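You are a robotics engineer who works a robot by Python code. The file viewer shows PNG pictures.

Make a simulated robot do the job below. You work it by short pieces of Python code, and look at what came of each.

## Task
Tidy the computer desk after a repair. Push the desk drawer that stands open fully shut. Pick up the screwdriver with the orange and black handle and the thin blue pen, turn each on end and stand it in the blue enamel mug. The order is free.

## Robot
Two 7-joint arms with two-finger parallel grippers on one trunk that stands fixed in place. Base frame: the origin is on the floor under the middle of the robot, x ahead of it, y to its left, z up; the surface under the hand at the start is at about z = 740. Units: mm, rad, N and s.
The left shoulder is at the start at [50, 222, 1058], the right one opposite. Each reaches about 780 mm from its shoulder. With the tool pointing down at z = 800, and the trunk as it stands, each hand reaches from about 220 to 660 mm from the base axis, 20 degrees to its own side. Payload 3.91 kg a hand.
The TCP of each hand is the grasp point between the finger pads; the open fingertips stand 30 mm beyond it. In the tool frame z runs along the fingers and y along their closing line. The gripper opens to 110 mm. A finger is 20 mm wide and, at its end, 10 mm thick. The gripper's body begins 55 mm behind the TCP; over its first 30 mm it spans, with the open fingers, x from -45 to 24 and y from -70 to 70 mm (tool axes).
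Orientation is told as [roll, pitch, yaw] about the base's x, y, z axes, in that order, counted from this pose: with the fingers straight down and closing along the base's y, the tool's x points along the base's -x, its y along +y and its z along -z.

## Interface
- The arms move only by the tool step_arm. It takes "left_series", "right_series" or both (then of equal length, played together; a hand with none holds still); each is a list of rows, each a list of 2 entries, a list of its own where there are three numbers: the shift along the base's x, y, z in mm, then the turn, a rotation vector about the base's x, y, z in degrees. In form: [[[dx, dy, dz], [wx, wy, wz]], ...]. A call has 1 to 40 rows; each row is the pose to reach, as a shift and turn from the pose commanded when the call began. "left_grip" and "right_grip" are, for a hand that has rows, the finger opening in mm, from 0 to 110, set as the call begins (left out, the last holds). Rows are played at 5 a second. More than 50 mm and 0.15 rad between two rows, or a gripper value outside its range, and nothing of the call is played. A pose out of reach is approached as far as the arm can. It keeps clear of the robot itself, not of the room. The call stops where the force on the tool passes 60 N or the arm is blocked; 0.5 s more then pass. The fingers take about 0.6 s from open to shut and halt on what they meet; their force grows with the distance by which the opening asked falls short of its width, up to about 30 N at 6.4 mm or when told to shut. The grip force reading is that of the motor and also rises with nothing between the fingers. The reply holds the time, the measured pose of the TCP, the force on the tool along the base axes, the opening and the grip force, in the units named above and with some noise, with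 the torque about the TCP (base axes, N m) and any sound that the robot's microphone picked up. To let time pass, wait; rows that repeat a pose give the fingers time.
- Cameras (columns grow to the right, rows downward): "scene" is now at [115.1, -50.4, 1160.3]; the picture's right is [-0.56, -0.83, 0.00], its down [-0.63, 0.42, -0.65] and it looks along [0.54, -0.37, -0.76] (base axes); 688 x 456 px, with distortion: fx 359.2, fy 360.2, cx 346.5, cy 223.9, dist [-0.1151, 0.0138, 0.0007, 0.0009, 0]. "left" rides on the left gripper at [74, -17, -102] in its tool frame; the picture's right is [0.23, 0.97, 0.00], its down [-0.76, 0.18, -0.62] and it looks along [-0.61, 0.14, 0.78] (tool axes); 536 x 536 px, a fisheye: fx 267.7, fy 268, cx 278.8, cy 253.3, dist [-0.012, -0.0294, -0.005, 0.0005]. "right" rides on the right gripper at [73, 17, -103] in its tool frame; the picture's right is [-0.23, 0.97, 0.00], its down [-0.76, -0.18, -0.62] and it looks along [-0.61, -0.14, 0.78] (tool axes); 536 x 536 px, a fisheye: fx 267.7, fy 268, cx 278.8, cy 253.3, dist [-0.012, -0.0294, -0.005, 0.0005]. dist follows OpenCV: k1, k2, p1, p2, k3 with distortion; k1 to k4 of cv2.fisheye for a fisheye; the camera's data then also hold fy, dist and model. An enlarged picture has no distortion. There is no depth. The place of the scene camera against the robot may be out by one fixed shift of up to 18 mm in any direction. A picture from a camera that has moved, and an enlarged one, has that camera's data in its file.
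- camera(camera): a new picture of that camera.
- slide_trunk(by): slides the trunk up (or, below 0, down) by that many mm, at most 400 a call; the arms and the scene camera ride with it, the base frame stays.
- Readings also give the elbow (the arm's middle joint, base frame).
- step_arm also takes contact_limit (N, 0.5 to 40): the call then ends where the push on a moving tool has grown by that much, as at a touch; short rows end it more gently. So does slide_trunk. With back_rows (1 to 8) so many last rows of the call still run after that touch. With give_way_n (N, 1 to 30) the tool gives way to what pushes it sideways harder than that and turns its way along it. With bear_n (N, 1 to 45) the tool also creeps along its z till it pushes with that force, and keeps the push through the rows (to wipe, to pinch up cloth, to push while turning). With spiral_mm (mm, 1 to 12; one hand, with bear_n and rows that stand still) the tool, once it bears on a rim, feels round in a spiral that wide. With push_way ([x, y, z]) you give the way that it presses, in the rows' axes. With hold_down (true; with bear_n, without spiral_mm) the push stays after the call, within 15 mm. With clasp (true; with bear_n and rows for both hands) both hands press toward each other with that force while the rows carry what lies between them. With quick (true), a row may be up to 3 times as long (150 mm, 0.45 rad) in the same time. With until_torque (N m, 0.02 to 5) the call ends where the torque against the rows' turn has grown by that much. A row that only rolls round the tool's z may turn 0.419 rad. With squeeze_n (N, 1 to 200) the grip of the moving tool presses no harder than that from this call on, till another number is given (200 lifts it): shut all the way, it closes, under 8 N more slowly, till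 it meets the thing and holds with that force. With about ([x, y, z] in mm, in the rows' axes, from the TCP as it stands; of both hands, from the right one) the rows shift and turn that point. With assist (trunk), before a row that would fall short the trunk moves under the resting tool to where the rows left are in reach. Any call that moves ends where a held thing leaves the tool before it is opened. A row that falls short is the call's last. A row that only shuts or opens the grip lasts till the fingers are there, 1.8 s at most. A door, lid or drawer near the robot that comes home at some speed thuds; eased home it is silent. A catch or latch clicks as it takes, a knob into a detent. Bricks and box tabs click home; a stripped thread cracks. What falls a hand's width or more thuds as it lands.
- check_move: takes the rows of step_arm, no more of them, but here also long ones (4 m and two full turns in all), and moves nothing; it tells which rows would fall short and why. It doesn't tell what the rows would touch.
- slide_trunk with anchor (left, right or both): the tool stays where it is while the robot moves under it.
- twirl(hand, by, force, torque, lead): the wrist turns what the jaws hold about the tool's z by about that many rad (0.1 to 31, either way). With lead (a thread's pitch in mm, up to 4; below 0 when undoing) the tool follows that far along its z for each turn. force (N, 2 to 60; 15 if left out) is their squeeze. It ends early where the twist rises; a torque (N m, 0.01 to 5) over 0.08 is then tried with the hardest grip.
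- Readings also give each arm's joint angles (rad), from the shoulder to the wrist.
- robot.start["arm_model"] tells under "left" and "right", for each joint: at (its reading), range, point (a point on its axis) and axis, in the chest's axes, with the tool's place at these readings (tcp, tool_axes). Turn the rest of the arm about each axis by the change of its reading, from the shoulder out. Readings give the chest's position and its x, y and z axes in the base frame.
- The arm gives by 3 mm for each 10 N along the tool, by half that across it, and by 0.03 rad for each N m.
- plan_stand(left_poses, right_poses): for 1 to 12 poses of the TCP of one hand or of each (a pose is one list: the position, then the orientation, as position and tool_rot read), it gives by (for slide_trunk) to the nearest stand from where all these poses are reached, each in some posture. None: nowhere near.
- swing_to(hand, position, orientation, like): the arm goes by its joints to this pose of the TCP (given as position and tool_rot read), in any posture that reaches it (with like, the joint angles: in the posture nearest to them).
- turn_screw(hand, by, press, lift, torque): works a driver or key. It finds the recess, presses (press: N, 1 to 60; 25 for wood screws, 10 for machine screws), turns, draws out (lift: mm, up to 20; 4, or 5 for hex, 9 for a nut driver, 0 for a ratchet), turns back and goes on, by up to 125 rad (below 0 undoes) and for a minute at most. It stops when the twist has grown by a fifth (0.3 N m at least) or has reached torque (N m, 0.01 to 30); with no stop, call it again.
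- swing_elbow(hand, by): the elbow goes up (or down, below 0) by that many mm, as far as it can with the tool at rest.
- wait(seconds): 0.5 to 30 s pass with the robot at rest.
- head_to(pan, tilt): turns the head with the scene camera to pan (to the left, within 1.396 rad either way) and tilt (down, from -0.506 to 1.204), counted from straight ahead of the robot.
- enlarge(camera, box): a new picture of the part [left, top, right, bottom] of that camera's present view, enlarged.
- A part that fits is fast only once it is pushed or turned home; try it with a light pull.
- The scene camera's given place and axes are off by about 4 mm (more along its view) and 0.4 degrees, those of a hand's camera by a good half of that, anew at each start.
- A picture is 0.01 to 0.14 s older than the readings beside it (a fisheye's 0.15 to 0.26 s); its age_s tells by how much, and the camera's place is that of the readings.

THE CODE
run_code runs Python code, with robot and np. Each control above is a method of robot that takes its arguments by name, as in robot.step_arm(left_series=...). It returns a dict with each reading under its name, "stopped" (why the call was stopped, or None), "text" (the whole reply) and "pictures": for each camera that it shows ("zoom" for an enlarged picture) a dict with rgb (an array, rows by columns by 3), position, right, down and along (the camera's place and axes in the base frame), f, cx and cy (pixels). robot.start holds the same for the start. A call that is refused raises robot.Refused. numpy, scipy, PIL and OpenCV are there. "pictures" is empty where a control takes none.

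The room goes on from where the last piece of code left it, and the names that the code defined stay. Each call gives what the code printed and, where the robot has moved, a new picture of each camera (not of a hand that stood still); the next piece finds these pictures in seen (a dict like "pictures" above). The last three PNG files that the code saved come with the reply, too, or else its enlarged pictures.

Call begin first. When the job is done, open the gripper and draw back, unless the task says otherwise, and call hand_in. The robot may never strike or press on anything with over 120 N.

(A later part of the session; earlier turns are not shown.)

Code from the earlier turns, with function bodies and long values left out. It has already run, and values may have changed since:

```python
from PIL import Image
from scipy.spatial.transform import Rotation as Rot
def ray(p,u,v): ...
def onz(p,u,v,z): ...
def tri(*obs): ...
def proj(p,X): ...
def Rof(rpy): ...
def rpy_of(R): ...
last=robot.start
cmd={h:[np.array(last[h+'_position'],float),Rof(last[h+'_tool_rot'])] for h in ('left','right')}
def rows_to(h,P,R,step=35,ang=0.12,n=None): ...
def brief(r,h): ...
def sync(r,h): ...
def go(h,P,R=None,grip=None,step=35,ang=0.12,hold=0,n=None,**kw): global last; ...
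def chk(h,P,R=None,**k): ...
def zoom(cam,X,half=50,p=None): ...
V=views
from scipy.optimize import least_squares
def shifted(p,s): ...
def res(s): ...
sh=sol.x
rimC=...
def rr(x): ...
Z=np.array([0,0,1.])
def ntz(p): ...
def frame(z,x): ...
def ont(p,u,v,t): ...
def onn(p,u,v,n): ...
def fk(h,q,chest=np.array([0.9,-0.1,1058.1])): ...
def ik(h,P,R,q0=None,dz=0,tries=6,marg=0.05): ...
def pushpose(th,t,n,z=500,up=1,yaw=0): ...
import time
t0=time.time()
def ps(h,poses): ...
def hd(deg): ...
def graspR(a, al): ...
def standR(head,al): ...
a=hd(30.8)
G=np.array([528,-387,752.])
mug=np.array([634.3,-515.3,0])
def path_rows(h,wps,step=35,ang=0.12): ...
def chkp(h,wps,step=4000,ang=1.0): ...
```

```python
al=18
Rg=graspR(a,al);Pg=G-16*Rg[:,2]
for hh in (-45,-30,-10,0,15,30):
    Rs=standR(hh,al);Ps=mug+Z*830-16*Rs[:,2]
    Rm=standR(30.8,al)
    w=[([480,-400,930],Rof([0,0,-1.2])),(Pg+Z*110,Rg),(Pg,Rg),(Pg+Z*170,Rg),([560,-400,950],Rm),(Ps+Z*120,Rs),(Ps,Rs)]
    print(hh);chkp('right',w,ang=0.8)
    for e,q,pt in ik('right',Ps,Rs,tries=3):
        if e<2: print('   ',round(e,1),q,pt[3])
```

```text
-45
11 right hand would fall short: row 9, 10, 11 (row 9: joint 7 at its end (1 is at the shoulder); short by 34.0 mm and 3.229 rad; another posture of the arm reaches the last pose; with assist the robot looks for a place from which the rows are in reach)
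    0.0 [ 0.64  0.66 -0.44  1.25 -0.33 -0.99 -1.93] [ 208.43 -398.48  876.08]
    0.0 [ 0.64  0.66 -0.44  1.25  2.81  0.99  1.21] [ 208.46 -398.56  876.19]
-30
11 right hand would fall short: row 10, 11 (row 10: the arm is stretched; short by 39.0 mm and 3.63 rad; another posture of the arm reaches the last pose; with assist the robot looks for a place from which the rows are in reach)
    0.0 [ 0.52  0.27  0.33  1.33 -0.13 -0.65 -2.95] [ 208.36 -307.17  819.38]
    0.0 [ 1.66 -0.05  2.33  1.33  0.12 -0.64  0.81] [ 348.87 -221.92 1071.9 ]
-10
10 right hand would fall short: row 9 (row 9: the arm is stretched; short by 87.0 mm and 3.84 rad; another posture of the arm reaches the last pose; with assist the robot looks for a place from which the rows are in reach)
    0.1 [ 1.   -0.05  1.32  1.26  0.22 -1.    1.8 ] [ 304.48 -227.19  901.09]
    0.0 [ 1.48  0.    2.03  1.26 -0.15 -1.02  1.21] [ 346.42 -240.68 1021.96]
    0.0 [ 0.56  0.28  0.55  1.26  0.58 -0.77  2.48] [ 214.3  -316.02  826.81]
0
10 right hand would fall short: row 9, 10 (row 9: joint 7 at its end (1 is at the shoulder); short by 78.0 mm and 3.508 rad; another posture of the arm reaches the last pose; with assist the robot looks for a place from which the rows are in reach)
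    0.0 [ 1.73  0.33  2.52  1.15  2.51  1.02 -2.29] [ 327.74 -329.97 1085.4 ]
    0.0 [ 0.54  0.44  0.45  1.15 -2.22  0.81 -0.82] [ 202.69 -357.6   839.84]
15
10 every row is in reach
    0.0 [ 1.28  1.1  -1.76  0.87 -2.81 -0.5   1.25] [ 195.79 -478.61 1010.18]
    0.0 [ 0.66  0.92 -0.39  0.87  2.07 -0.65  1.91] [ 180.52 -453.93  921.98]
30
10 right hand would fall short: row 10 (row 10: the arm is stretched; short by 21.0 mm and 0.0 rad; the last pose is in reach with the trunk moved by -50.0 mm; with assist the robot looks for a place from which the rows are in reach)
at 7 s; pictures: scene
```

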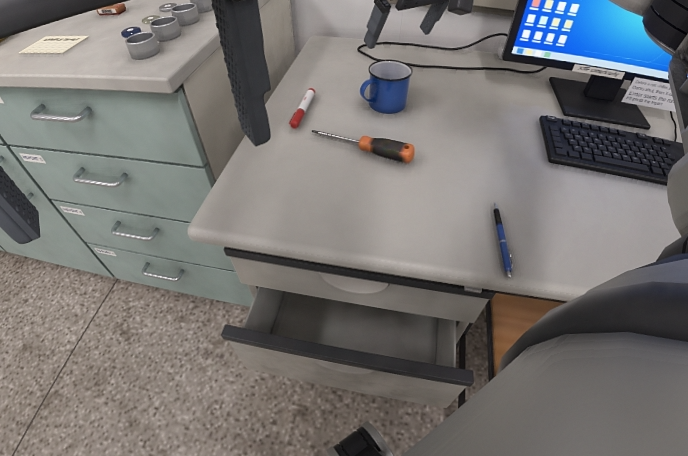

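```python
def run(h,wps,grip=None,step=35,ang=0.12,hold=2,**kw):
    global last
    rows=path_rows(h,wps,step,ang);rows+=[rows[-1]]*hold
    assert len(rows)<=40,len(rows)
    a_={h+'_series':rows}
    if grip is not None: a_[h+'_grip']=grip
    r=robot.step_arm(**a_,**kw);last=r
    P,R=wps[-1]
    eR=np.linalg.norm(Rot.from_matrix(Rof(r[h+'_tool_rot'])@R.T).as_rotvec())
    if r['stopped'] or np.linalg.norm(np.array(r[h+'_position'])-P)>5 or eR>0.03:
        sync(r,h);print('SYNC',r['text'])
    else:
        cmd[h]=[np.array(P,float),R];brief(r,h)
        ex=[l for l in r['text'].split('\n') if 'sound' in l.lower() or 'heard' in l.lower()]
        if ex: print(ex)
    return r
r=run('right',[([480,-400,930],Rof([0,0,-1.2])),(Pg+Z*110,Rg)],grip=70,hold=3)
V['D']=robot.camera(camera='right')['pictures']['right']
V['Dsd']=zoom('right',[520,-390,752],90)
```

```text
t 12.1 stopped None right pos [531.4, -385.7, 877.3] rot [0.002, -0.312, -2.604] F [0.2, -0.8, -0.6] open 69.8 gf 0.1 elbow [297.3, -390.4, 1076.8] q [1.684, 0.66, -1.831, 0.866, -1.487, 1.777, -0.358] chest [-0.4, -0.1, 1055.7]
at 12 s; pictures: scene, right, 219_zoom.png
```

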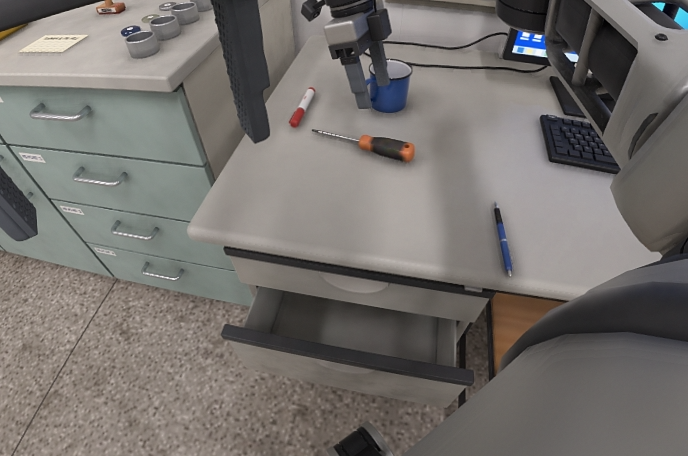

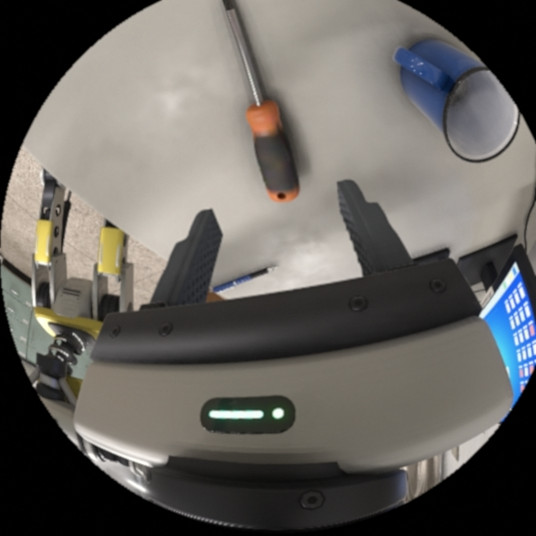

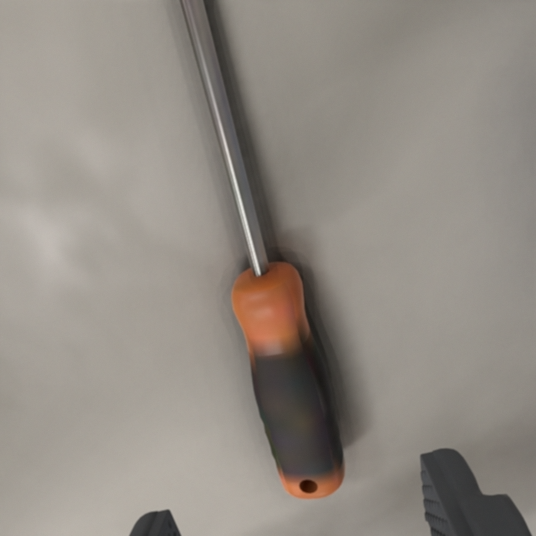

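```python
print('neck',tri((V['Bsd'],249,344),(V['Csd'],117,252),(V['Dsd'],261,272)))
print('hole',tri((V['Bsd'],120,187),(V['Csd'],52,62),(V['A'],301,252),(V['Dsd'],308,486)))
print('shaft',onz(V['Dsd'],193,0,750),onz(V['Dsd'],259,262,752))
# profile from Bsd at z=753
L=[(88,200),(110,232),(140,262),(175,297),(205,323),(222,347)];Rr=[(130,137),(158,175),(185,208),(212,245),(233,283),(258,315)]
N0=tri((V['Bsd'],249,344),(V['Csd'],117,252),(V['Dsd'],261,272))[0]
lat=np.cross(Z,a)
for l in (L,Rr,[(100,150),(240,348)]):
    print([tuple(np.round([(onz(V['Bsd'],u,v,753)-N0)@a,(onz(V['Bsd'],u,v,753)-N0)@lat],1)) for u,v in l])
for l in ([(232,298),(240,325),(248,350),(254,395),(268,445),(283,485)],[(301,280),(304,305),(311,335),(328,385),(340,435),(343,478)]):
    print([tuple(np.round([(onz(V['Dsd'],u,v,753)-N0)@a,(onz(V['Dsd'],u,v,753)-N0)@lat],1)) for u,v in l])
V['Dmug']=zoom('right',[634,-515,790],75)
```

```text
neck (array([ 543.99, -376.62,  752.99]), [0.8, 0.4, 0.9])
hole (array([ 462.71, -421.05,  764.35]), [1.7, 2.3, 2.8, 1.4])
shaft [ 599.71 -343.61  750.  ] [ 546.33 -374.44  752.  ]
[(np.float64(-99.5), np.float64(-14.3)), (np.float64(-86.1), np.float64(-16.6)), (np.float64(-69.0), np.float64(-15.6)), (np.float64(-46.6), np.float64(-14.2)), (np.float64(-26.5), np.float64(-11.4)), (np.float64(-10.7), np.float64(-13.2))]
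[(np.float64(-97.6), np.float64(15.6)), (np.float64(-82.2), np.float64(15.4)), (np.float64(-66.5), np.float64(16.0)), (np.float64(-48.0), np.float64(15.7)), (np.float64(-29.1), np.float64(12.7)), (np.float64(-8.3), np.float64(12.8))]
[(np.float64(-104.3), np.float64(3.2)), (np.float64(-2.7), np.float64(-5.8))]
[(np.float64(-5.5), np.float64(13.5)), (np.float64(-15.7), np.float64(13.8)), (np.float64(-26.0), np.float64(13.9)), (np.float64(-46.0), np.float64(17.5)), (np.float64(-73.3), np.float64(18.9)), (np.float64(-100.1), np.float64(18.4))]
[(np.float64(-5.8), np.float64(-12.3)), (np.float64(-14.6), np.float64(-11.5)), (np.float64(-26.5), np.float64(-11.7)), (np.float64(-49.7), np.float64(-14.3)), (np.float64(-76.9), np.float64(-15.2)), (np.float64(-104.0), np.float64(-12.4))]
at 12 s; pictures: 222_zoom.png
```

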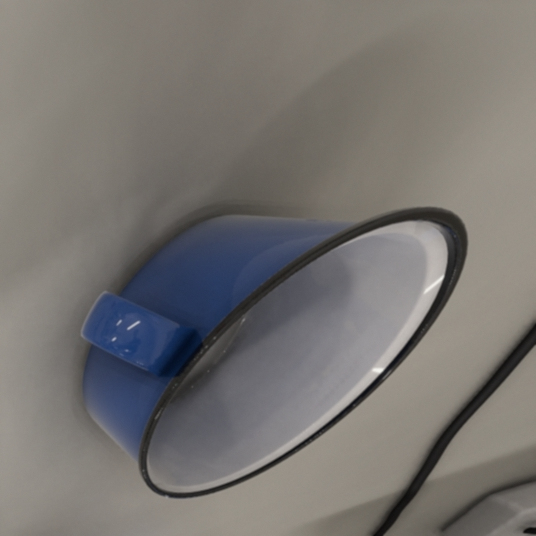

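```python
rimD=[(139,462),(147,425),(170,383),(215,327),(270,277),(330,237),(385,213),(425,207),(455,216),(468,243),(460,282),(430,330),(385,382),(330,425),(270,463),(215,490),(178,498),(152,490)]
def rr(x):
    o=[]
    for p,l in ((V['Cmug'],rimC),(V['Dmug'],rimD)):
        for u,v in l: o.append(np.linalg.norm(onz(p,u,v,x[2])[:2]-x[:2])-x[3])
    return o
s2=least_squares(rr,[640,-510,825,42]);print('rim',s2.x,np.std(s2.fun))
a=hd(30.2);lat=np.cross(Z,a)
Rg=graspR(a,18)
G=N0-17*a+0.7*lat
print(G)
# TCP so that tool axis passes through G; fingertip low corner height
def lowest(P,R): return min((P+R@np.array([sx*10,0,30]))[2] for sx in (-1,1))
Pg=G-18*Rg[:,2];print(Pg,lowest(Pg,Rg))
r=run('right',[(Pg+Z*30,Rg)],grip=56,step=20,hold=3)
```

```text
rim [ 633.57 -513.88  815.41   44.96] 0.9516615177056075
[ 528.94 -384.56  752.99]
[ 533.75 -381.76  770.11] 738.4850341719585
t 13.6 stopped None right pos [532.8, -384.3, 799.4] rot [0.0, -0.313, -2.612] F [0.1, 0.5, 0.4] open 55.9 gf 0.1 elbow [303.1, -379.7, 1040.5] q [1.532, 0.618, -1.836, 0.796, -1.501, 1.637, -0.358] chest [-0.4, -0.1, 1055.7]
at 14 s; pictures: scene, right
```

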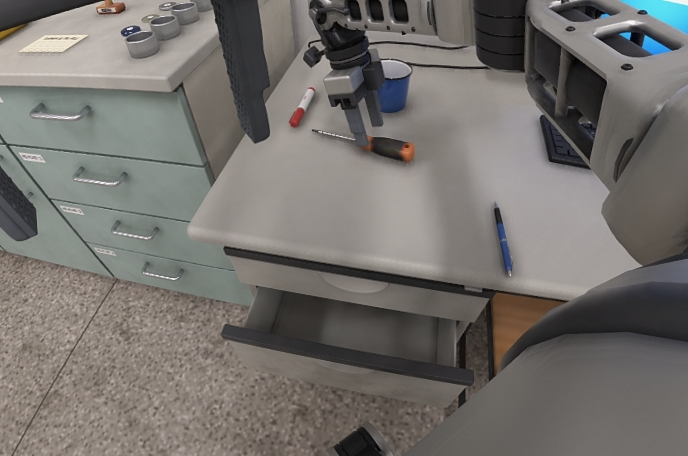

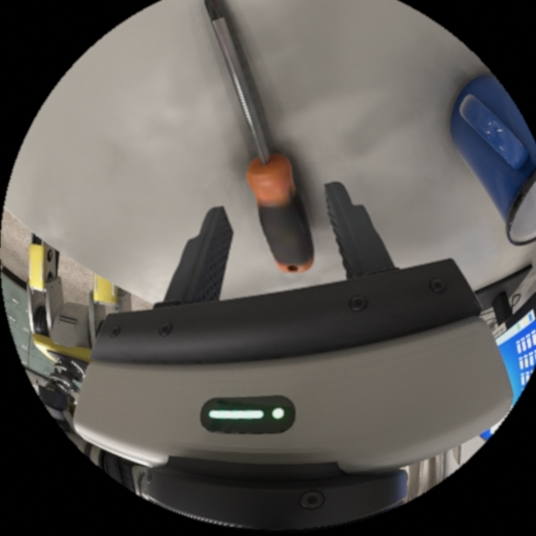

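```python
r=run('right',[(Pg+np.array([0,1,8]),Rg)],step=12,hold=1)
r=run('right',[(Pg+np.array([0,1,-7]),Rg)],step=1.5,hold=2,contact_limit=3)
print(lowest(np.array(r['right_position']),Rof(r['right_tool_rot'])))
```

```text
t 14.5 stopped None right pos [533.8, -381.1, 777.4] rot [0.0, -0.313, -2.612] F [0.2, 0.2, -0.6] open 55.9 gf 0.1 elbow [305.5, -376.2, 1029.4] q [1.489, 0.6, -1.836, 0.768, -1.504, 1.6, -0.363] chest [-0.5, -0.1, 1055.7]
SYNC t: 16.4
left_position: [274.6, -45.2, 1063.3]
left_tool_rot: [-0.001, -0.001, 0.0]
left_wrist_force: [0.2, 0.0, 1.1]
left_moment: [-0.01, -0.03, -0.04]
left_opening: 110.0
left_grasp_force: 0.0
left_joint angles: [2.073, 0.119, -1.361, 1.773, -1.021, 1.709, -1.395]
left_elbow: [308.7, 237.1, 1201.2]
right_position: [533.5, -380.0, 772.2]
right_tool_rot: [0.0, -0.313, -2.612]
right_wrist_force: [0.1, 0.3, 0.3]
right_moment: [0.01, 0.0, 0.01]
right_opening: 55.9
right_grasp_force: 0.0
right_joint angles: [1.477, 0.592, -1.834, 0.75, -1.504, 1.59, -0.368]
right_elbow: [305.3, -373.6, 1029.1]
right joints allow a turn about the tool's z of: [3.316, -2.618]
trunk travel left (down, up): [-298.0, 184.0]
chest position: [-0.4, -0.1, 1055.6]
chest axes: [[1.0, 0.0, 0.0001], [0.0, 1.0, 0.0], [-0.0001, 0.0, 1.0]]
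head pan, tilt: [-0.592, 0.857]
stopped in row 7 (right hand): the force on the tool changed by as much as was asked; the commanded pose now lies on the row's line, as far along as the tool got
740.5784341034135
at 16 s; pictures: scene, right
```

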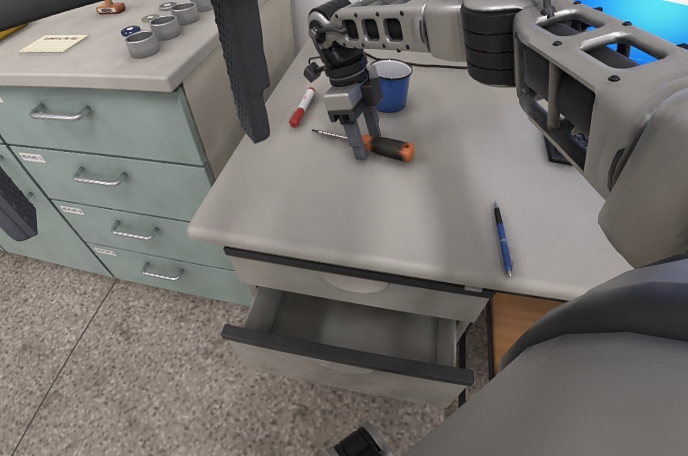

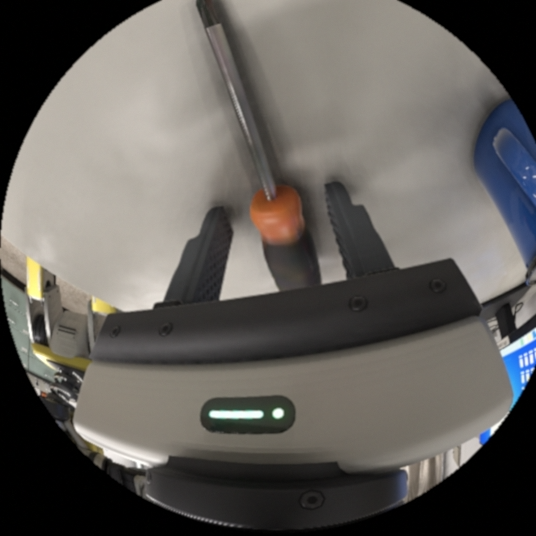

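```python
Pc=cmd['right'][0]+np.array([0,-0.5,1.2])
r=run('right',[(Pc,Rg)],hold=1)
r=run('right',[(Pc,Rg)],grip=32,hold=2)
r=run('right',[(Pc,Rg)],grip=0,hold=5)
```

```text
t 16.9 stopped None right pos [533.4, -382.3, 772.4] rot [0.002, -0.315, -2.614] F [-0.4, 0.0, -0.5] open 55.9 gf 0.1 elbow [304.3, -373.7, 1027.2] q [1.478, 0.597, -1.836, 0.757, -1.506, 1.59, -0.367] chest [-0.4, -0.1, 1055.7]
t 18.3 stopped None right pos [533.4, -382.3, 772.5] rot [0.002, -0.315, -2.614] F [0.2, 0.1, 0.3] open 31.8 gf 0.0 elbow [304.0, -372.8, 1025.6] q [1.478, 0.597, -1.836, 0.757, -1.506, 1.592, -0.367] chest [-0.4, -0.1, 1055.7]
t 19.9 stopped None right pos [533.4, -382.3, 772.3] rot [0.002, -0.315, -2.614] F [-0.3, 0.1, -0.8] open 26.6 gf 30.4 elbow [304.0, -372.8, 1025.6] q [1.478, 0.597, -1.836, 0.757, -1.506, 1.59, -0.367] chest [-0.4, -0.1, 1055.7]
at 20 s; pictures: scene, right
```

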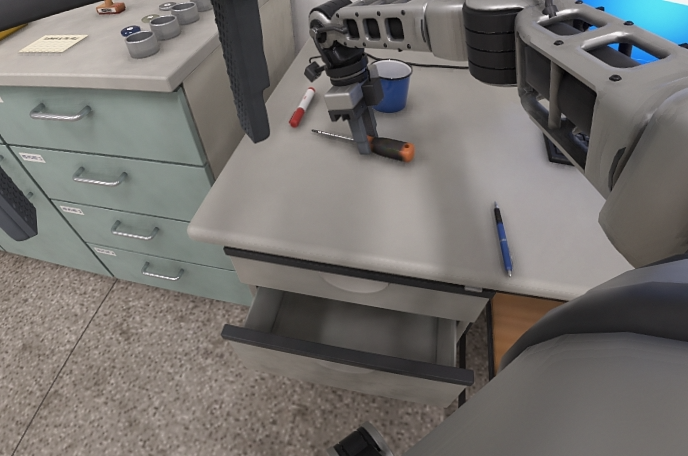

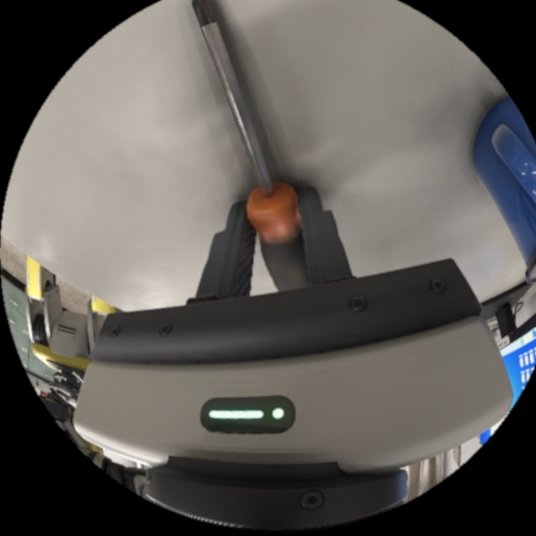

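```python
Pm=np.array(r['right_position']);Rm=Rof(r['right_tool_rot'])
sd_butt=Rm.T@(N0-105*a+Z*2-Pm);sd_tip=Rm.T@(N0+98*a-Z*3-Pm);print(sd_butt,sd_tip)
r=run('right',[(Pc+Z*50,Rg)],step=10,hold=3)
```

```text
[-83.05   0.27  45.27] [111.51   0.49 -12.87]
t 21.6 stopped None right pos [534.6, -381.7, 822.6] rot [0.002, -0.315, -2.614] F [0.9, -0.5, -1.7] open 26.6 gf 29.7 elbow [301.1, -384.8, 1052.8] q [1.574, 0.635, -1.824, 0.829, -1.504, 1.684, -0.347] chest [-0.4, -0.1, 1055.7]
at 22 s; pictures: scene, right
```

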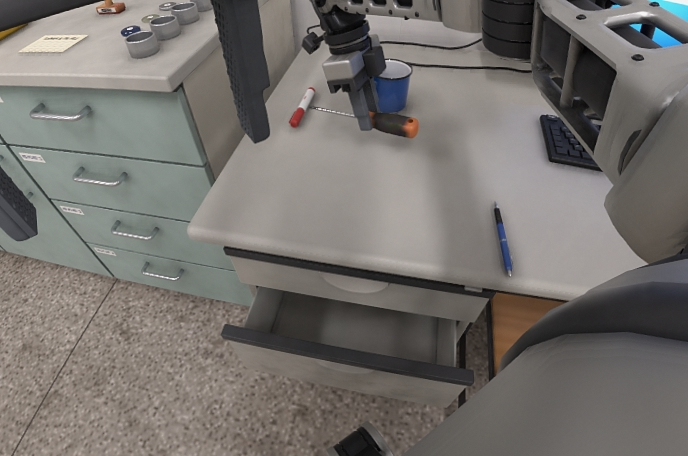

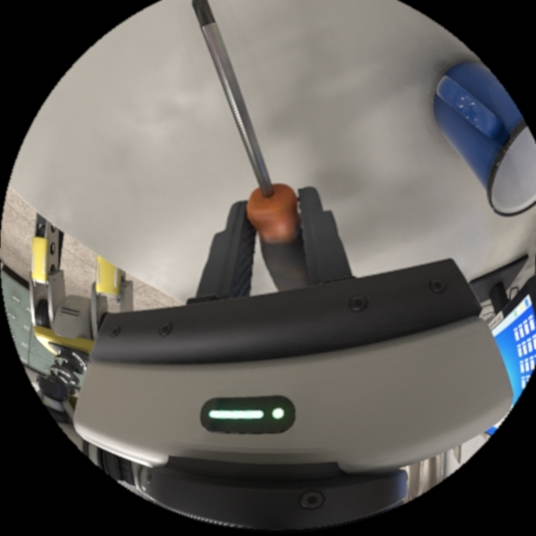

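```python
mug=np.array([633.6,-514.2,0])
Rs=standR(14,17);Ps=mug+Z*745-Rs@sd_butt;print(Ps)
w1=[(np.array([530,-385,930.]),Rg),(np.array([560,-410,945.]),standR(30,25))]
chkp('right',w1+[(Ps+Z*105,Rs),(Ps,Rs)],step=50,ang=0.15)
```

```text
[ 615.09 -518.53  837.66]
19 every row is in reach
at 22 s; pictures: scene
```

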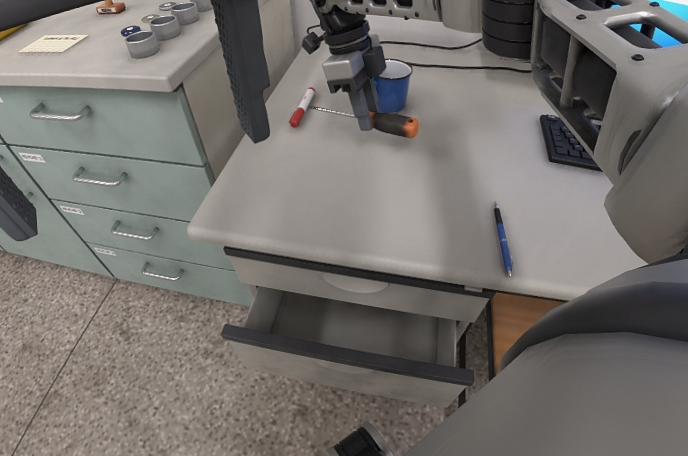

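```python
r=run('right',w1,step=22,ang=0.08,hold=3)
```

```text
t 27.1 stopped None right pos [559.4, -412.2, 943.6] rot [-0.01, 1.131, -2.628] F [-0.1, -0.1, -1.0] open 26.6 gf 29.7 elbow [123.7, -512.7, 1045.1] q [1.34, 1.384, -1.4, 1.503, -0.843, 0.545, -0.864] chest [-0.4, -0.1, 1055.7]
at 27 s; pictures: scene, right
```

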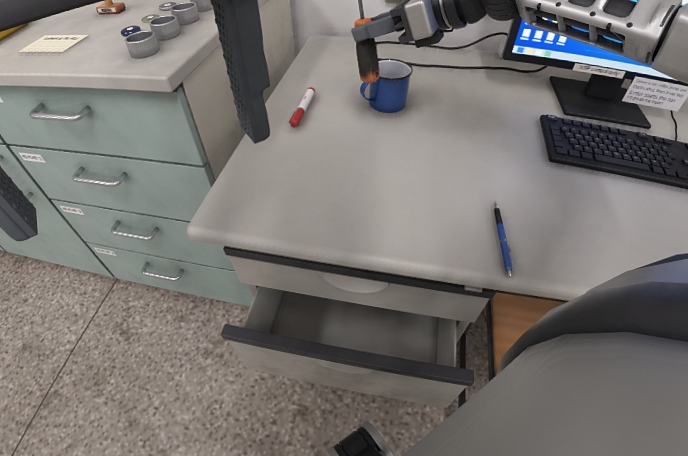

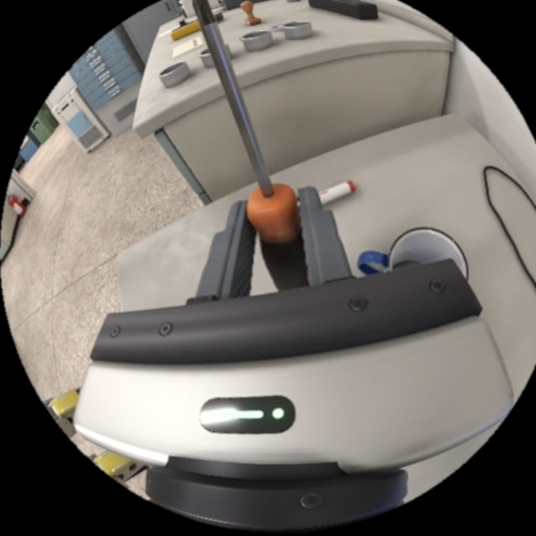

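```python
RL=Rof([0,-0.8,-1.15]);PL=np.array([540,-150,930.])
chkp('left',[(PL,RL)],step=50,ang=0.15)
r=run('left',[(PL,RL)],hold=2)
r=robot.head_to(pan=-0.7,tilt=0.68)
r=run('right',[(Ps+Z*105,Rs)],step=18,ang=0.06,hold=3)
```

```text
10 left hand would fall short: row 10 (row 10: joint 7 at its end (1 is at the shoulder); short by 15.0 mm and 0.07 rad; another posture of the arm reaches the last pose; with assist the robot looks for a place from which the rows are in reach)
SYNC t: 30.1
left_position: [528.5, -144.7, 936.6]
left_tool_rot: [-0.029, -0.771, -1.083]
left_wrist_force: [0.3, 0.0, 0.0]
left_moment: [-0.01, 0.0, 0.0]
left_opening: 110.0
left_grasp_force: 0.0
left_joint angles: [1.604, 0.112, -1.573, 1.309, -1.613, 0.813, -3.007]
left_elbow: [351.3, 235.2, 1070.7]
left hand out of reach, approached as far as the arm can: row 12 (row 12: joint 7 at its end (1 is at the shoulder); short by 14.0 mm and 0.07 rad)
right_position: [559.3, -412.4, 943.4]
right_tool_rot: [-0.01, 1.131, -2.63]
right_wrist_force: [-0.3, -0.4, -1.4]
right_moment: [0.02, 0.02, 0.01]
right_opening: 26.6
right_grasp_force: 30.3
right_joint angles: [1.339, 1.384, -1.408, 1.501, -0.831, 0.539, -0.878]
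right_elbow: [122.3, -510.7, 1046.5]
left joints allow a turn about the tool's z of: [0.0, -6.109]
trunk travel left (down, up): [-298.0, 184.0]
chest position: [0.0, -0.5, 1058.6]
chest axes: [[1.0, 0.0, 0.0], [0.0, 1.0, 0.0], [0.0, 0.0, 1.0]]
head pan, tilt: [-0.592, 0.857]
t 33.2 stopped None right pos [614.4, -520.7, 942.7] rot [-0.017, 1.275, -2.919] F [0.1, -0.2, -1.8] open 26.6 gf 29.3 elbow [157.7, -498.0, 1023.4] q [1.203, 1.246, -1.257, 1.1, -0.607, 0.449, -1.122] chest [0.1, -0.6, 1058.5]
at 33 s; pictures: scene, right, left
```

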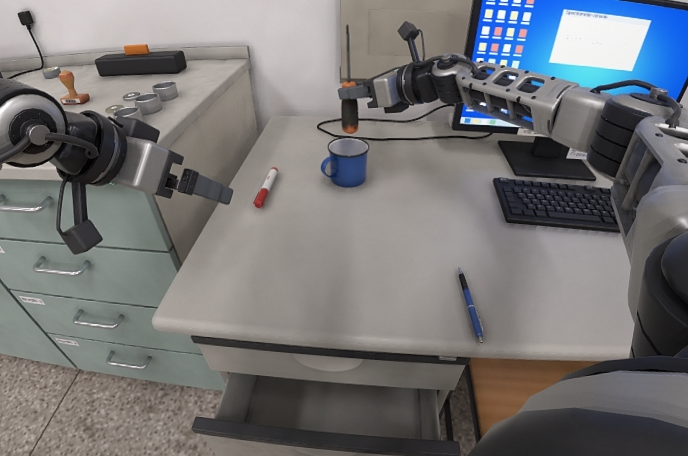

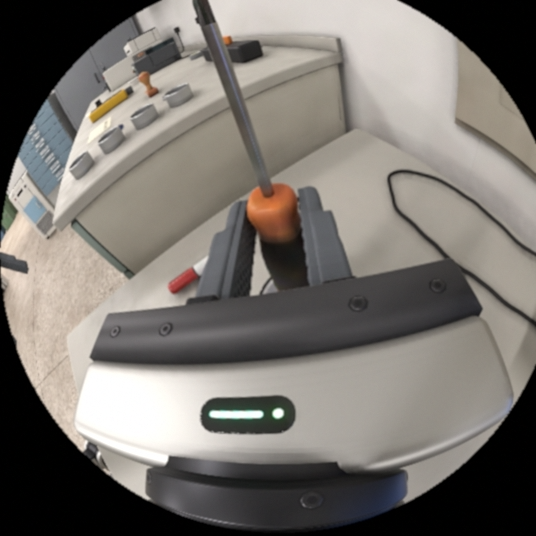

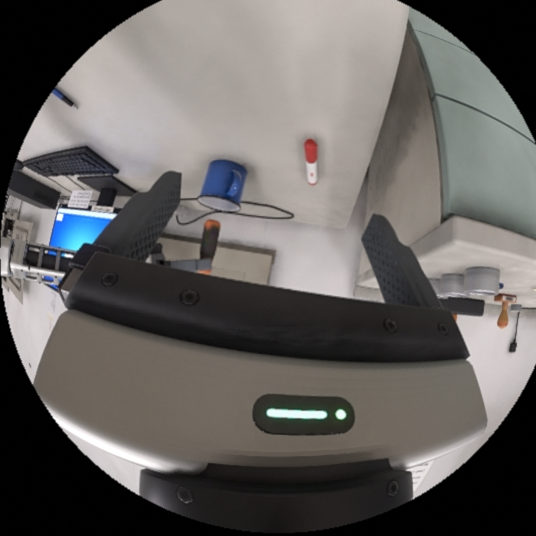

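```python
from PIL import ImageDraw
def sc(p):
    q=dict(p);q['position']=p['position']+sh;return q
def tool(r,h='right'): return np.array(r[h+'_position']),Rof(r[h+'_tool_rot'])
def overlay(p,pts,name,circ=True):
    im=Image.fromarray(p['rgb']);d=ImageDraw.Draw(im)
    for X in pts:
        u,v=proj(p,X);d.ellipse([u-3,v-3,u+3,v+3],outline=(255,0,0))
    if circ:
        for t in np.arange(0,360,10):
            u,v=proj(p,mug+45*hd(t)+Z*815.4);d.ellipse([u-1,v-1,u+1,v+1],fill=(0,255,0))
    im.save(name)
P,R=tool(r);B=P+R@sd_butt;T=P+R@sd_tip;print(B,T)
zs=sc(zoom('scene',[634,-514,860],70));zl=zoom('left',[634,-514,840],50)
overlay(zs,[B,T],'o1.png');overlay(zl,[B,T],'o2.png')
```

```text
[ 632.91 -516.    850.06] [ 634.26 -516.93 1053.11]
at 33 s; pictures: o1.png, o2.png
```

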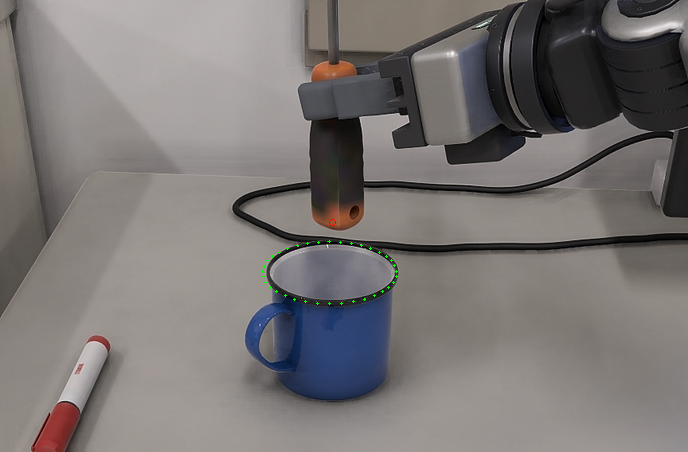

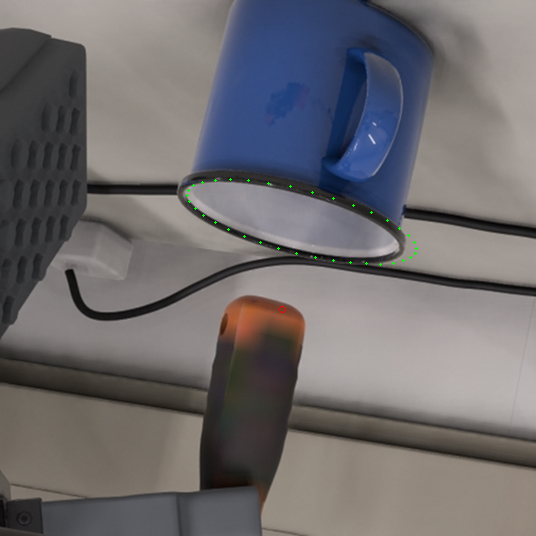

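```python
Rs2=standR(12,24)
Bt=mug+5*hd(12)+np.array([2,1.5,0])
def Pfor(z): return Bt+Z*z-Rs2@sd_butt
chkp('right',[(Pfor(850),Rs2),(Pfor(735),Rs2)],step=30,ang=0.1)
r=run('right',[(Pfor(850),Rs2),(Pfor(775),Rs2)],step=10,ang=0.05,hold=2,contact_limit=4)
P,R=tool(r);B=P+R@sd_butt;print(B)
zs=sc(zoom('scene',[634,-514,830],60));zl=zoom('left',[634,-514,820],45)
```

```text
6 every row is in reach
t 37.7 stopped None right pos [633.7, -514.8, 868.4] rot [-0.004, 1.156, -2.938] F [0.8, 0.7, -1.2] open 26.6 gf 30.4 elbow [187.3, -478.0, 1006.2] q [1.185, 1.112, -1.36, 0.941, -0.616, 0.426, -1.131] chest [1.3, 0.4, 1057.9]
[ 641.52 -513.28  774.15]
at 38 s; pictures: scene, right, 250_zoom.png, 252_zoom.png
```

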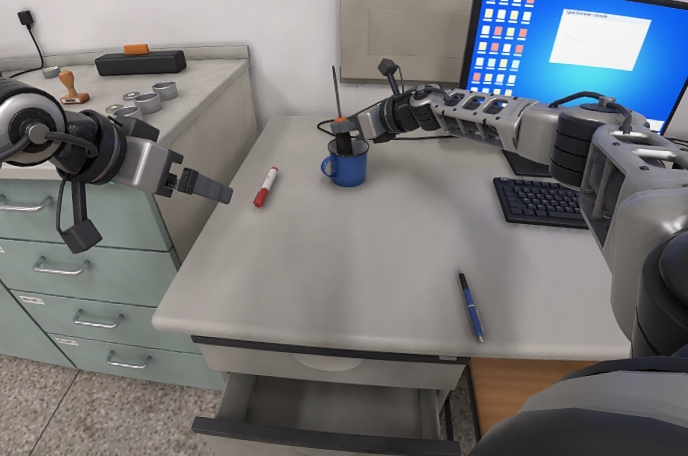

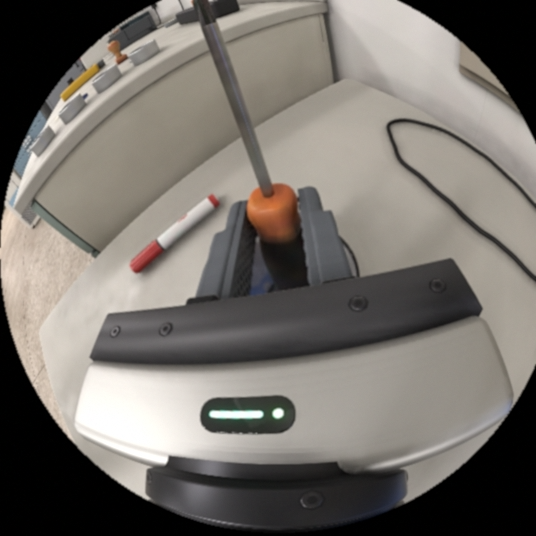

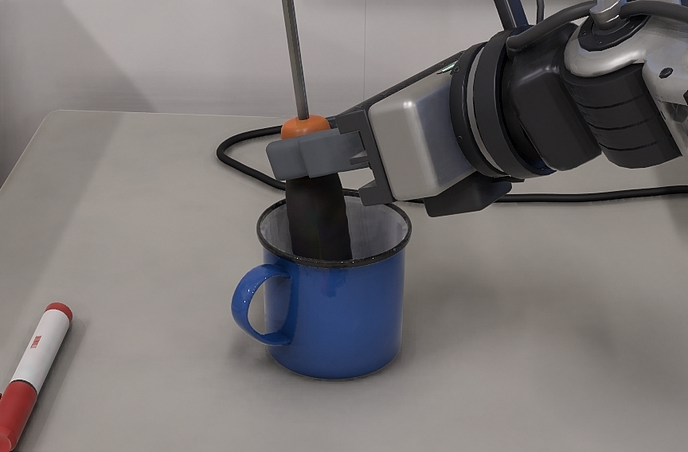

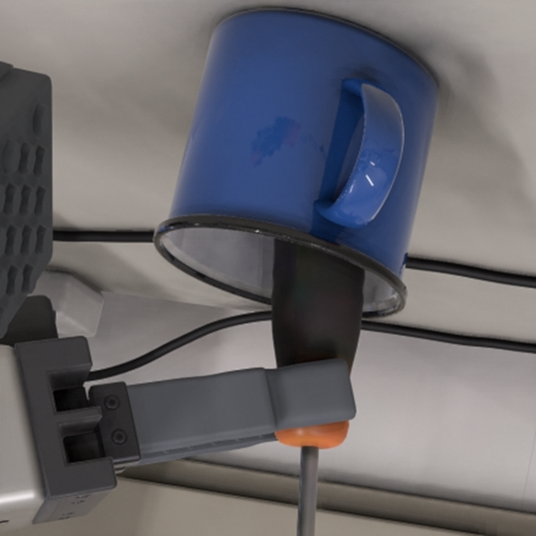

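```python
r=run('right',[(Pfor(755),Rs2)],step=5,hold=1,contact_limit=3)
if not r['stopped']:
    r=run('right',[(Pfor(735),Rs2)],step=1.2,hold=1,contact_limit=2.5)
P,R=tool(r);B=P+R@sd_butt;print(B)
zs=sc(zoom('scene',[634,-514,820],50));zl=zoom('left',[634,-514,810],45)
```

```text
t 38.9 stopped None right pos [633.5, -513.9, 848.4] rot [-0.004, 1.156, -2.938] F [1.5, -0.3, -0.8] open 26.6 gf 30.1 elbow [193.2, -476.4, 996.3] q [1.117, 1.084, -1.306, 0.909, -0.574, 0.421, -1.206] chest [1.3, 0.4, 1057.9]
SYNC t: 42.0
left_position: [528.6, -144.3, 936.6]
left_tool_rot: [-0.027, -0.769, -1.082]
left_wrist_force: [-0.1, -0.3, -0.5]
left_moment: [-0.03, 0.0, 0.01]
left_opening: 110.0
left_grasp_force: 0.2
left_joint angles: [1.606, 0.112, -1.573, 1.311, -1.614, 0.815, -3.005]
left_elbow: [349.5, 233.1, 1066.9]
right_position: [633.5, -514.2, 837.6]
right_tool_rot: [-0.007, 1.157, -2.939]
right_wrist_force: [0.1, -0.1, 1.0]
right_moment: [0.03, -0.03, 0.03]
right_opening: 26.6
right_grasp_force: 30.0
right_joint angles: [1.079, 1.063, -1.269, 0.876, -0.548, 0.429, -1.255]
right_elbow: [193.6, -472.5, 989.3]
right joints allow a turn about the tool's z of: [5.061, -1.92]
trunk travel left (down, up): [-300.0, 182.0]
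chest position: [1.2, 0.5, 1057.9]
chest axes: [[1.0, 0.0, 0.0], [0.0, 1.0, 0.0], [0.0, 0.0, 1.0]]
head pan, tilt: [-0.698, 0.679]
stopped in row 13 (right hand): the force on the tool changed by as much as was asked; the commanded pose now lies on the row's line, as far along as the tool got
[ 641.38 -512.54  743.35]
at 42 s; pictures: scene, right, 257_zoom.png, 259_zoom.png
```

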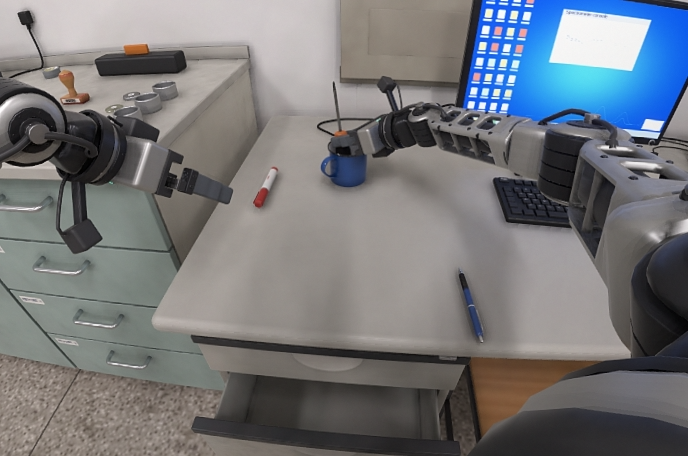

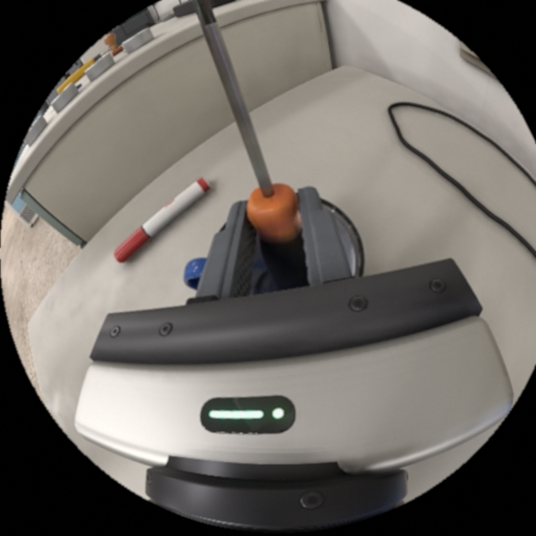

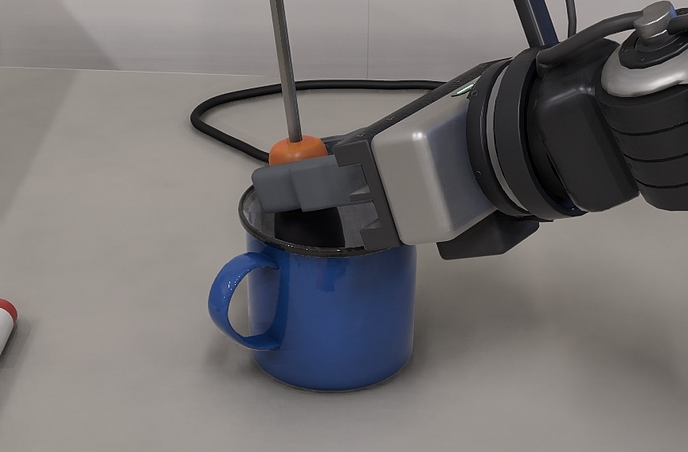

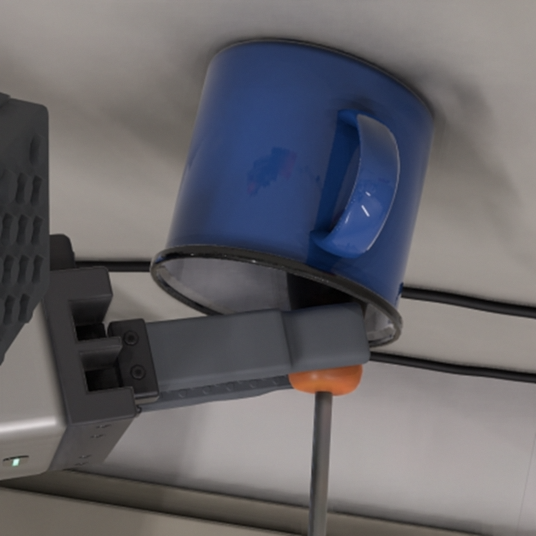

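```python
Pr,Rr_=cmd['right']
r=run('right',[(Pr,Rr_)],grip=31,hold=3)
r=run('right',[(Pr,Rr_)],grip=38,hold=4)
zs=sc(zoom('scene',[634,-514,820],50));zl=zoom('left',[634,-514,810],45)
```

```text
t 43.1 stopped None right pos [633.4, -514.2, 837.3] rot [0.007, 1.15, -2.929] F [0.7, -0.6, 0.3] open 31.0 gf 0.0 elbow [196.3, -471.3, 989.3] q [1.086, 1.065, -1.279, 0.88, -0.559, 0.426, -1.244] chest [1.2, 0.5, 1057.9]
t 44.5 stopped None right pos [633.4, -514.2, 837.3] rot [0.007, 1.15, -2.929] F [-0.3, 0.0, -0.5] open 38.1 gf 0.0 elbow [196.3, -471.3, 989.3] q [1.086, 1.065, -1.279, 0.878, -0.559, 0.426, -1.244] chest [1.2, 0.5, 1057.9]
at 45 s; pictures: scene, right, 264_zoom.png, 266_zoom.png
```

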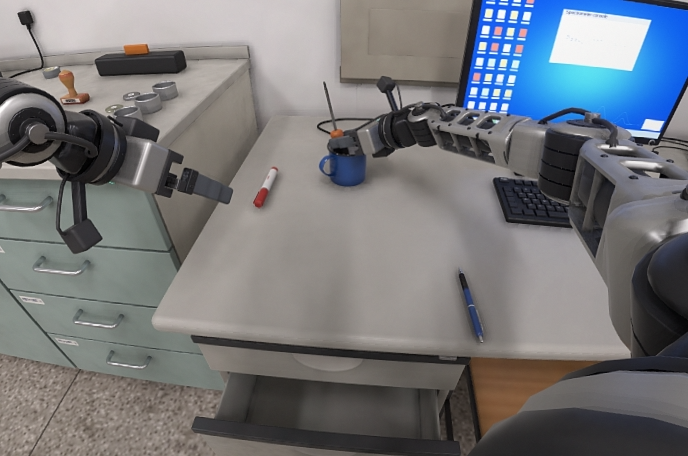

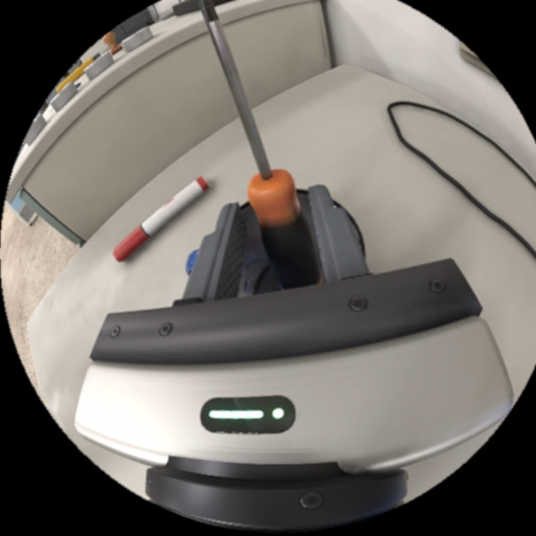

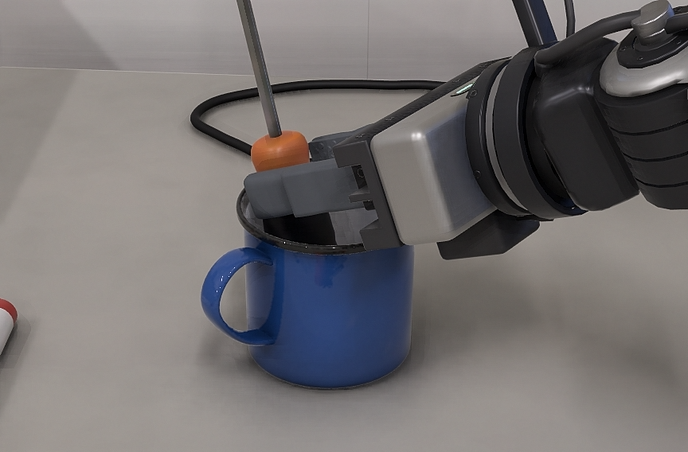

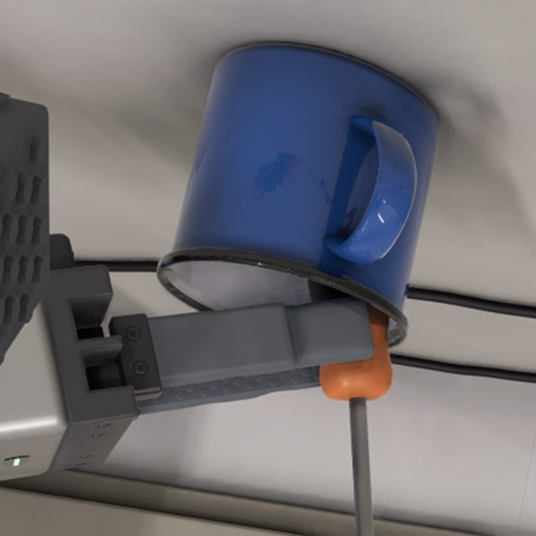

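```python
zt=Rr_[:,2]
r=run('right',[(Pr-8*zt+Z*5,Rr_),(Pr-35*zt+Z*12,Rr_)],step=4,hold=0,contact_limit=3)
if not r['stopped']: r=run('right',[(Pr-90*zt+Z*40,Rr_)],step=15,hold=2)
zs=sc(zoom('scene',[634,-514,820],60));zl=zoom('left',[634,-514,820],55)
```

```text
t 47.1 stopped None right pos [600.2, -521.8, 864.5] rot [0.009, 1.15, -2.927] F [-0.5, 0.1, -0.3] open 38.1 gf 0.1 elbow [156.0, -497.4, 1011.2] q [1.108, 1.232, -1.325, 1.101, -0.597, 0.377, -1.14] chest [1.2, 0.5, 1057.9]
t 48.6 stopped None right pos [553.8, -532.3, 912.4] rot [0.003, 1.149, -2.928] F [0.6, 0.3, 0.0] open 38.1 gf 0.0 elbow [104.6, -514.9, 1041.7] q [1.196, 1.445, -1.37, 1.335, -0.714, 0.391, -0.96] chest [1.3, 0.5, 1057.9]
at 49 s; pictures: scene, right, 271_zoom.png, 273_zoom.png
```

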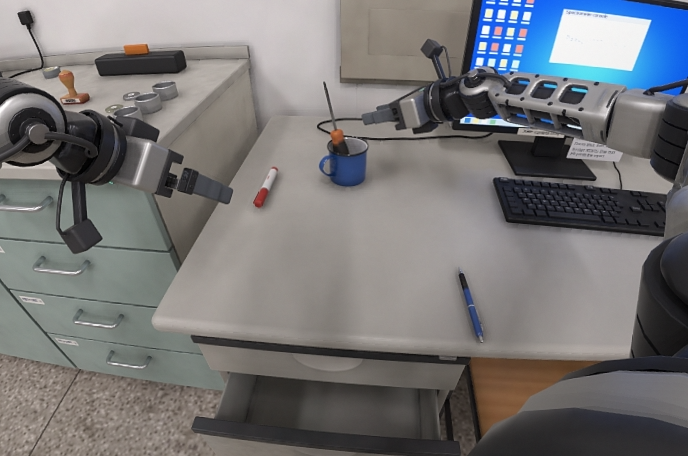

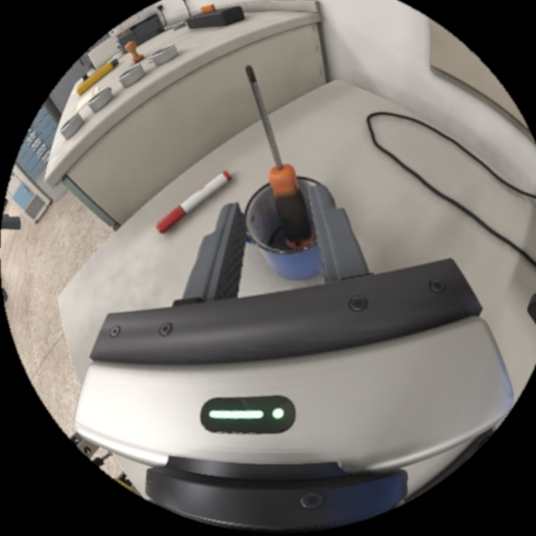

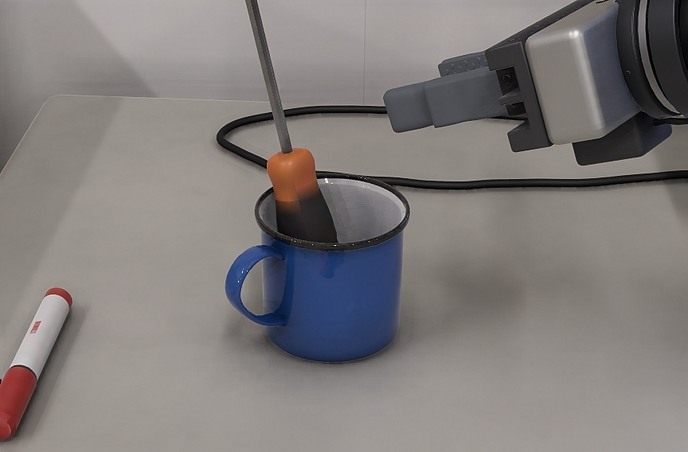

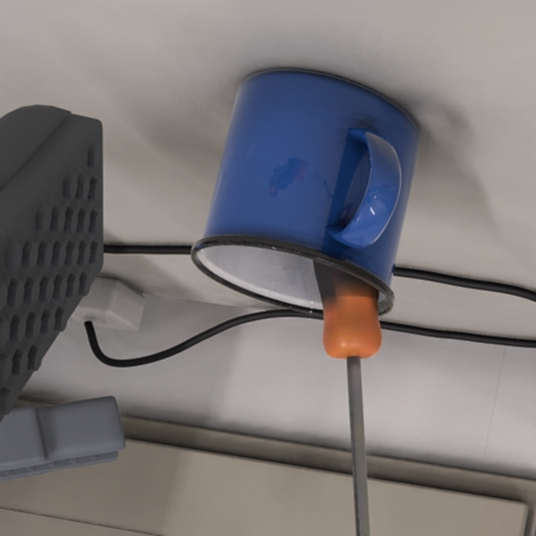

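```python
r=run('right',[(cmd['right'][0]+np.array([0,0,20]),standR(12,32))],grip=110,hold=3)
V['Emug']=zoom('right',[636,-513,800],60)
V['EmugL']=zl
pen_tip=onz(V['Apen2'],221,507,745.5);pen_end=onz(V['Apen2'],362,95,745.5)
b=pen_end-pen_tip;Lp=np.linalg.norm(b);b/=Lp;print(pen_tip,pen_end,Lp,np.degrees(np.arctan2(b[1],b[0])))
for u,v in [(234,470),(260,395),(290,304),(346,135),(285,272),(335,141),(278,298),(303,312)]:
    X=onz(V['Apen2'],u,v,746)-pen_tip;print(round(X@b,1),round(X@np.cross(Z,b),1))
```

```text
t 49.7 stopped None right pos [552.4, -531.4, 932.8] rot [-0.005, 1.007, -2.936] F [0.9, 0.1, -0.3] open 109.9 gf 0.0 elbow [113.6, -517.1, 1050.4] q [1.37, 1.426, -1.414, 1.319, -1.1, 0.599, -0.586] chest [1.2, 0.5, 1057.9]
[ 302.01 -474.02  745.5 ] [ 193.79 -382.21  745.5 ] 141.91674863068357 139.6906876809211
17.9 -0.2
50.0 -0.3
82.8 0.1
131.6 0.7
90.4 5.6
128.7 3.4
82.3 5.0
83.0 -5.4
at 50 s; pictures: scene, right, 277_zoom.png
```

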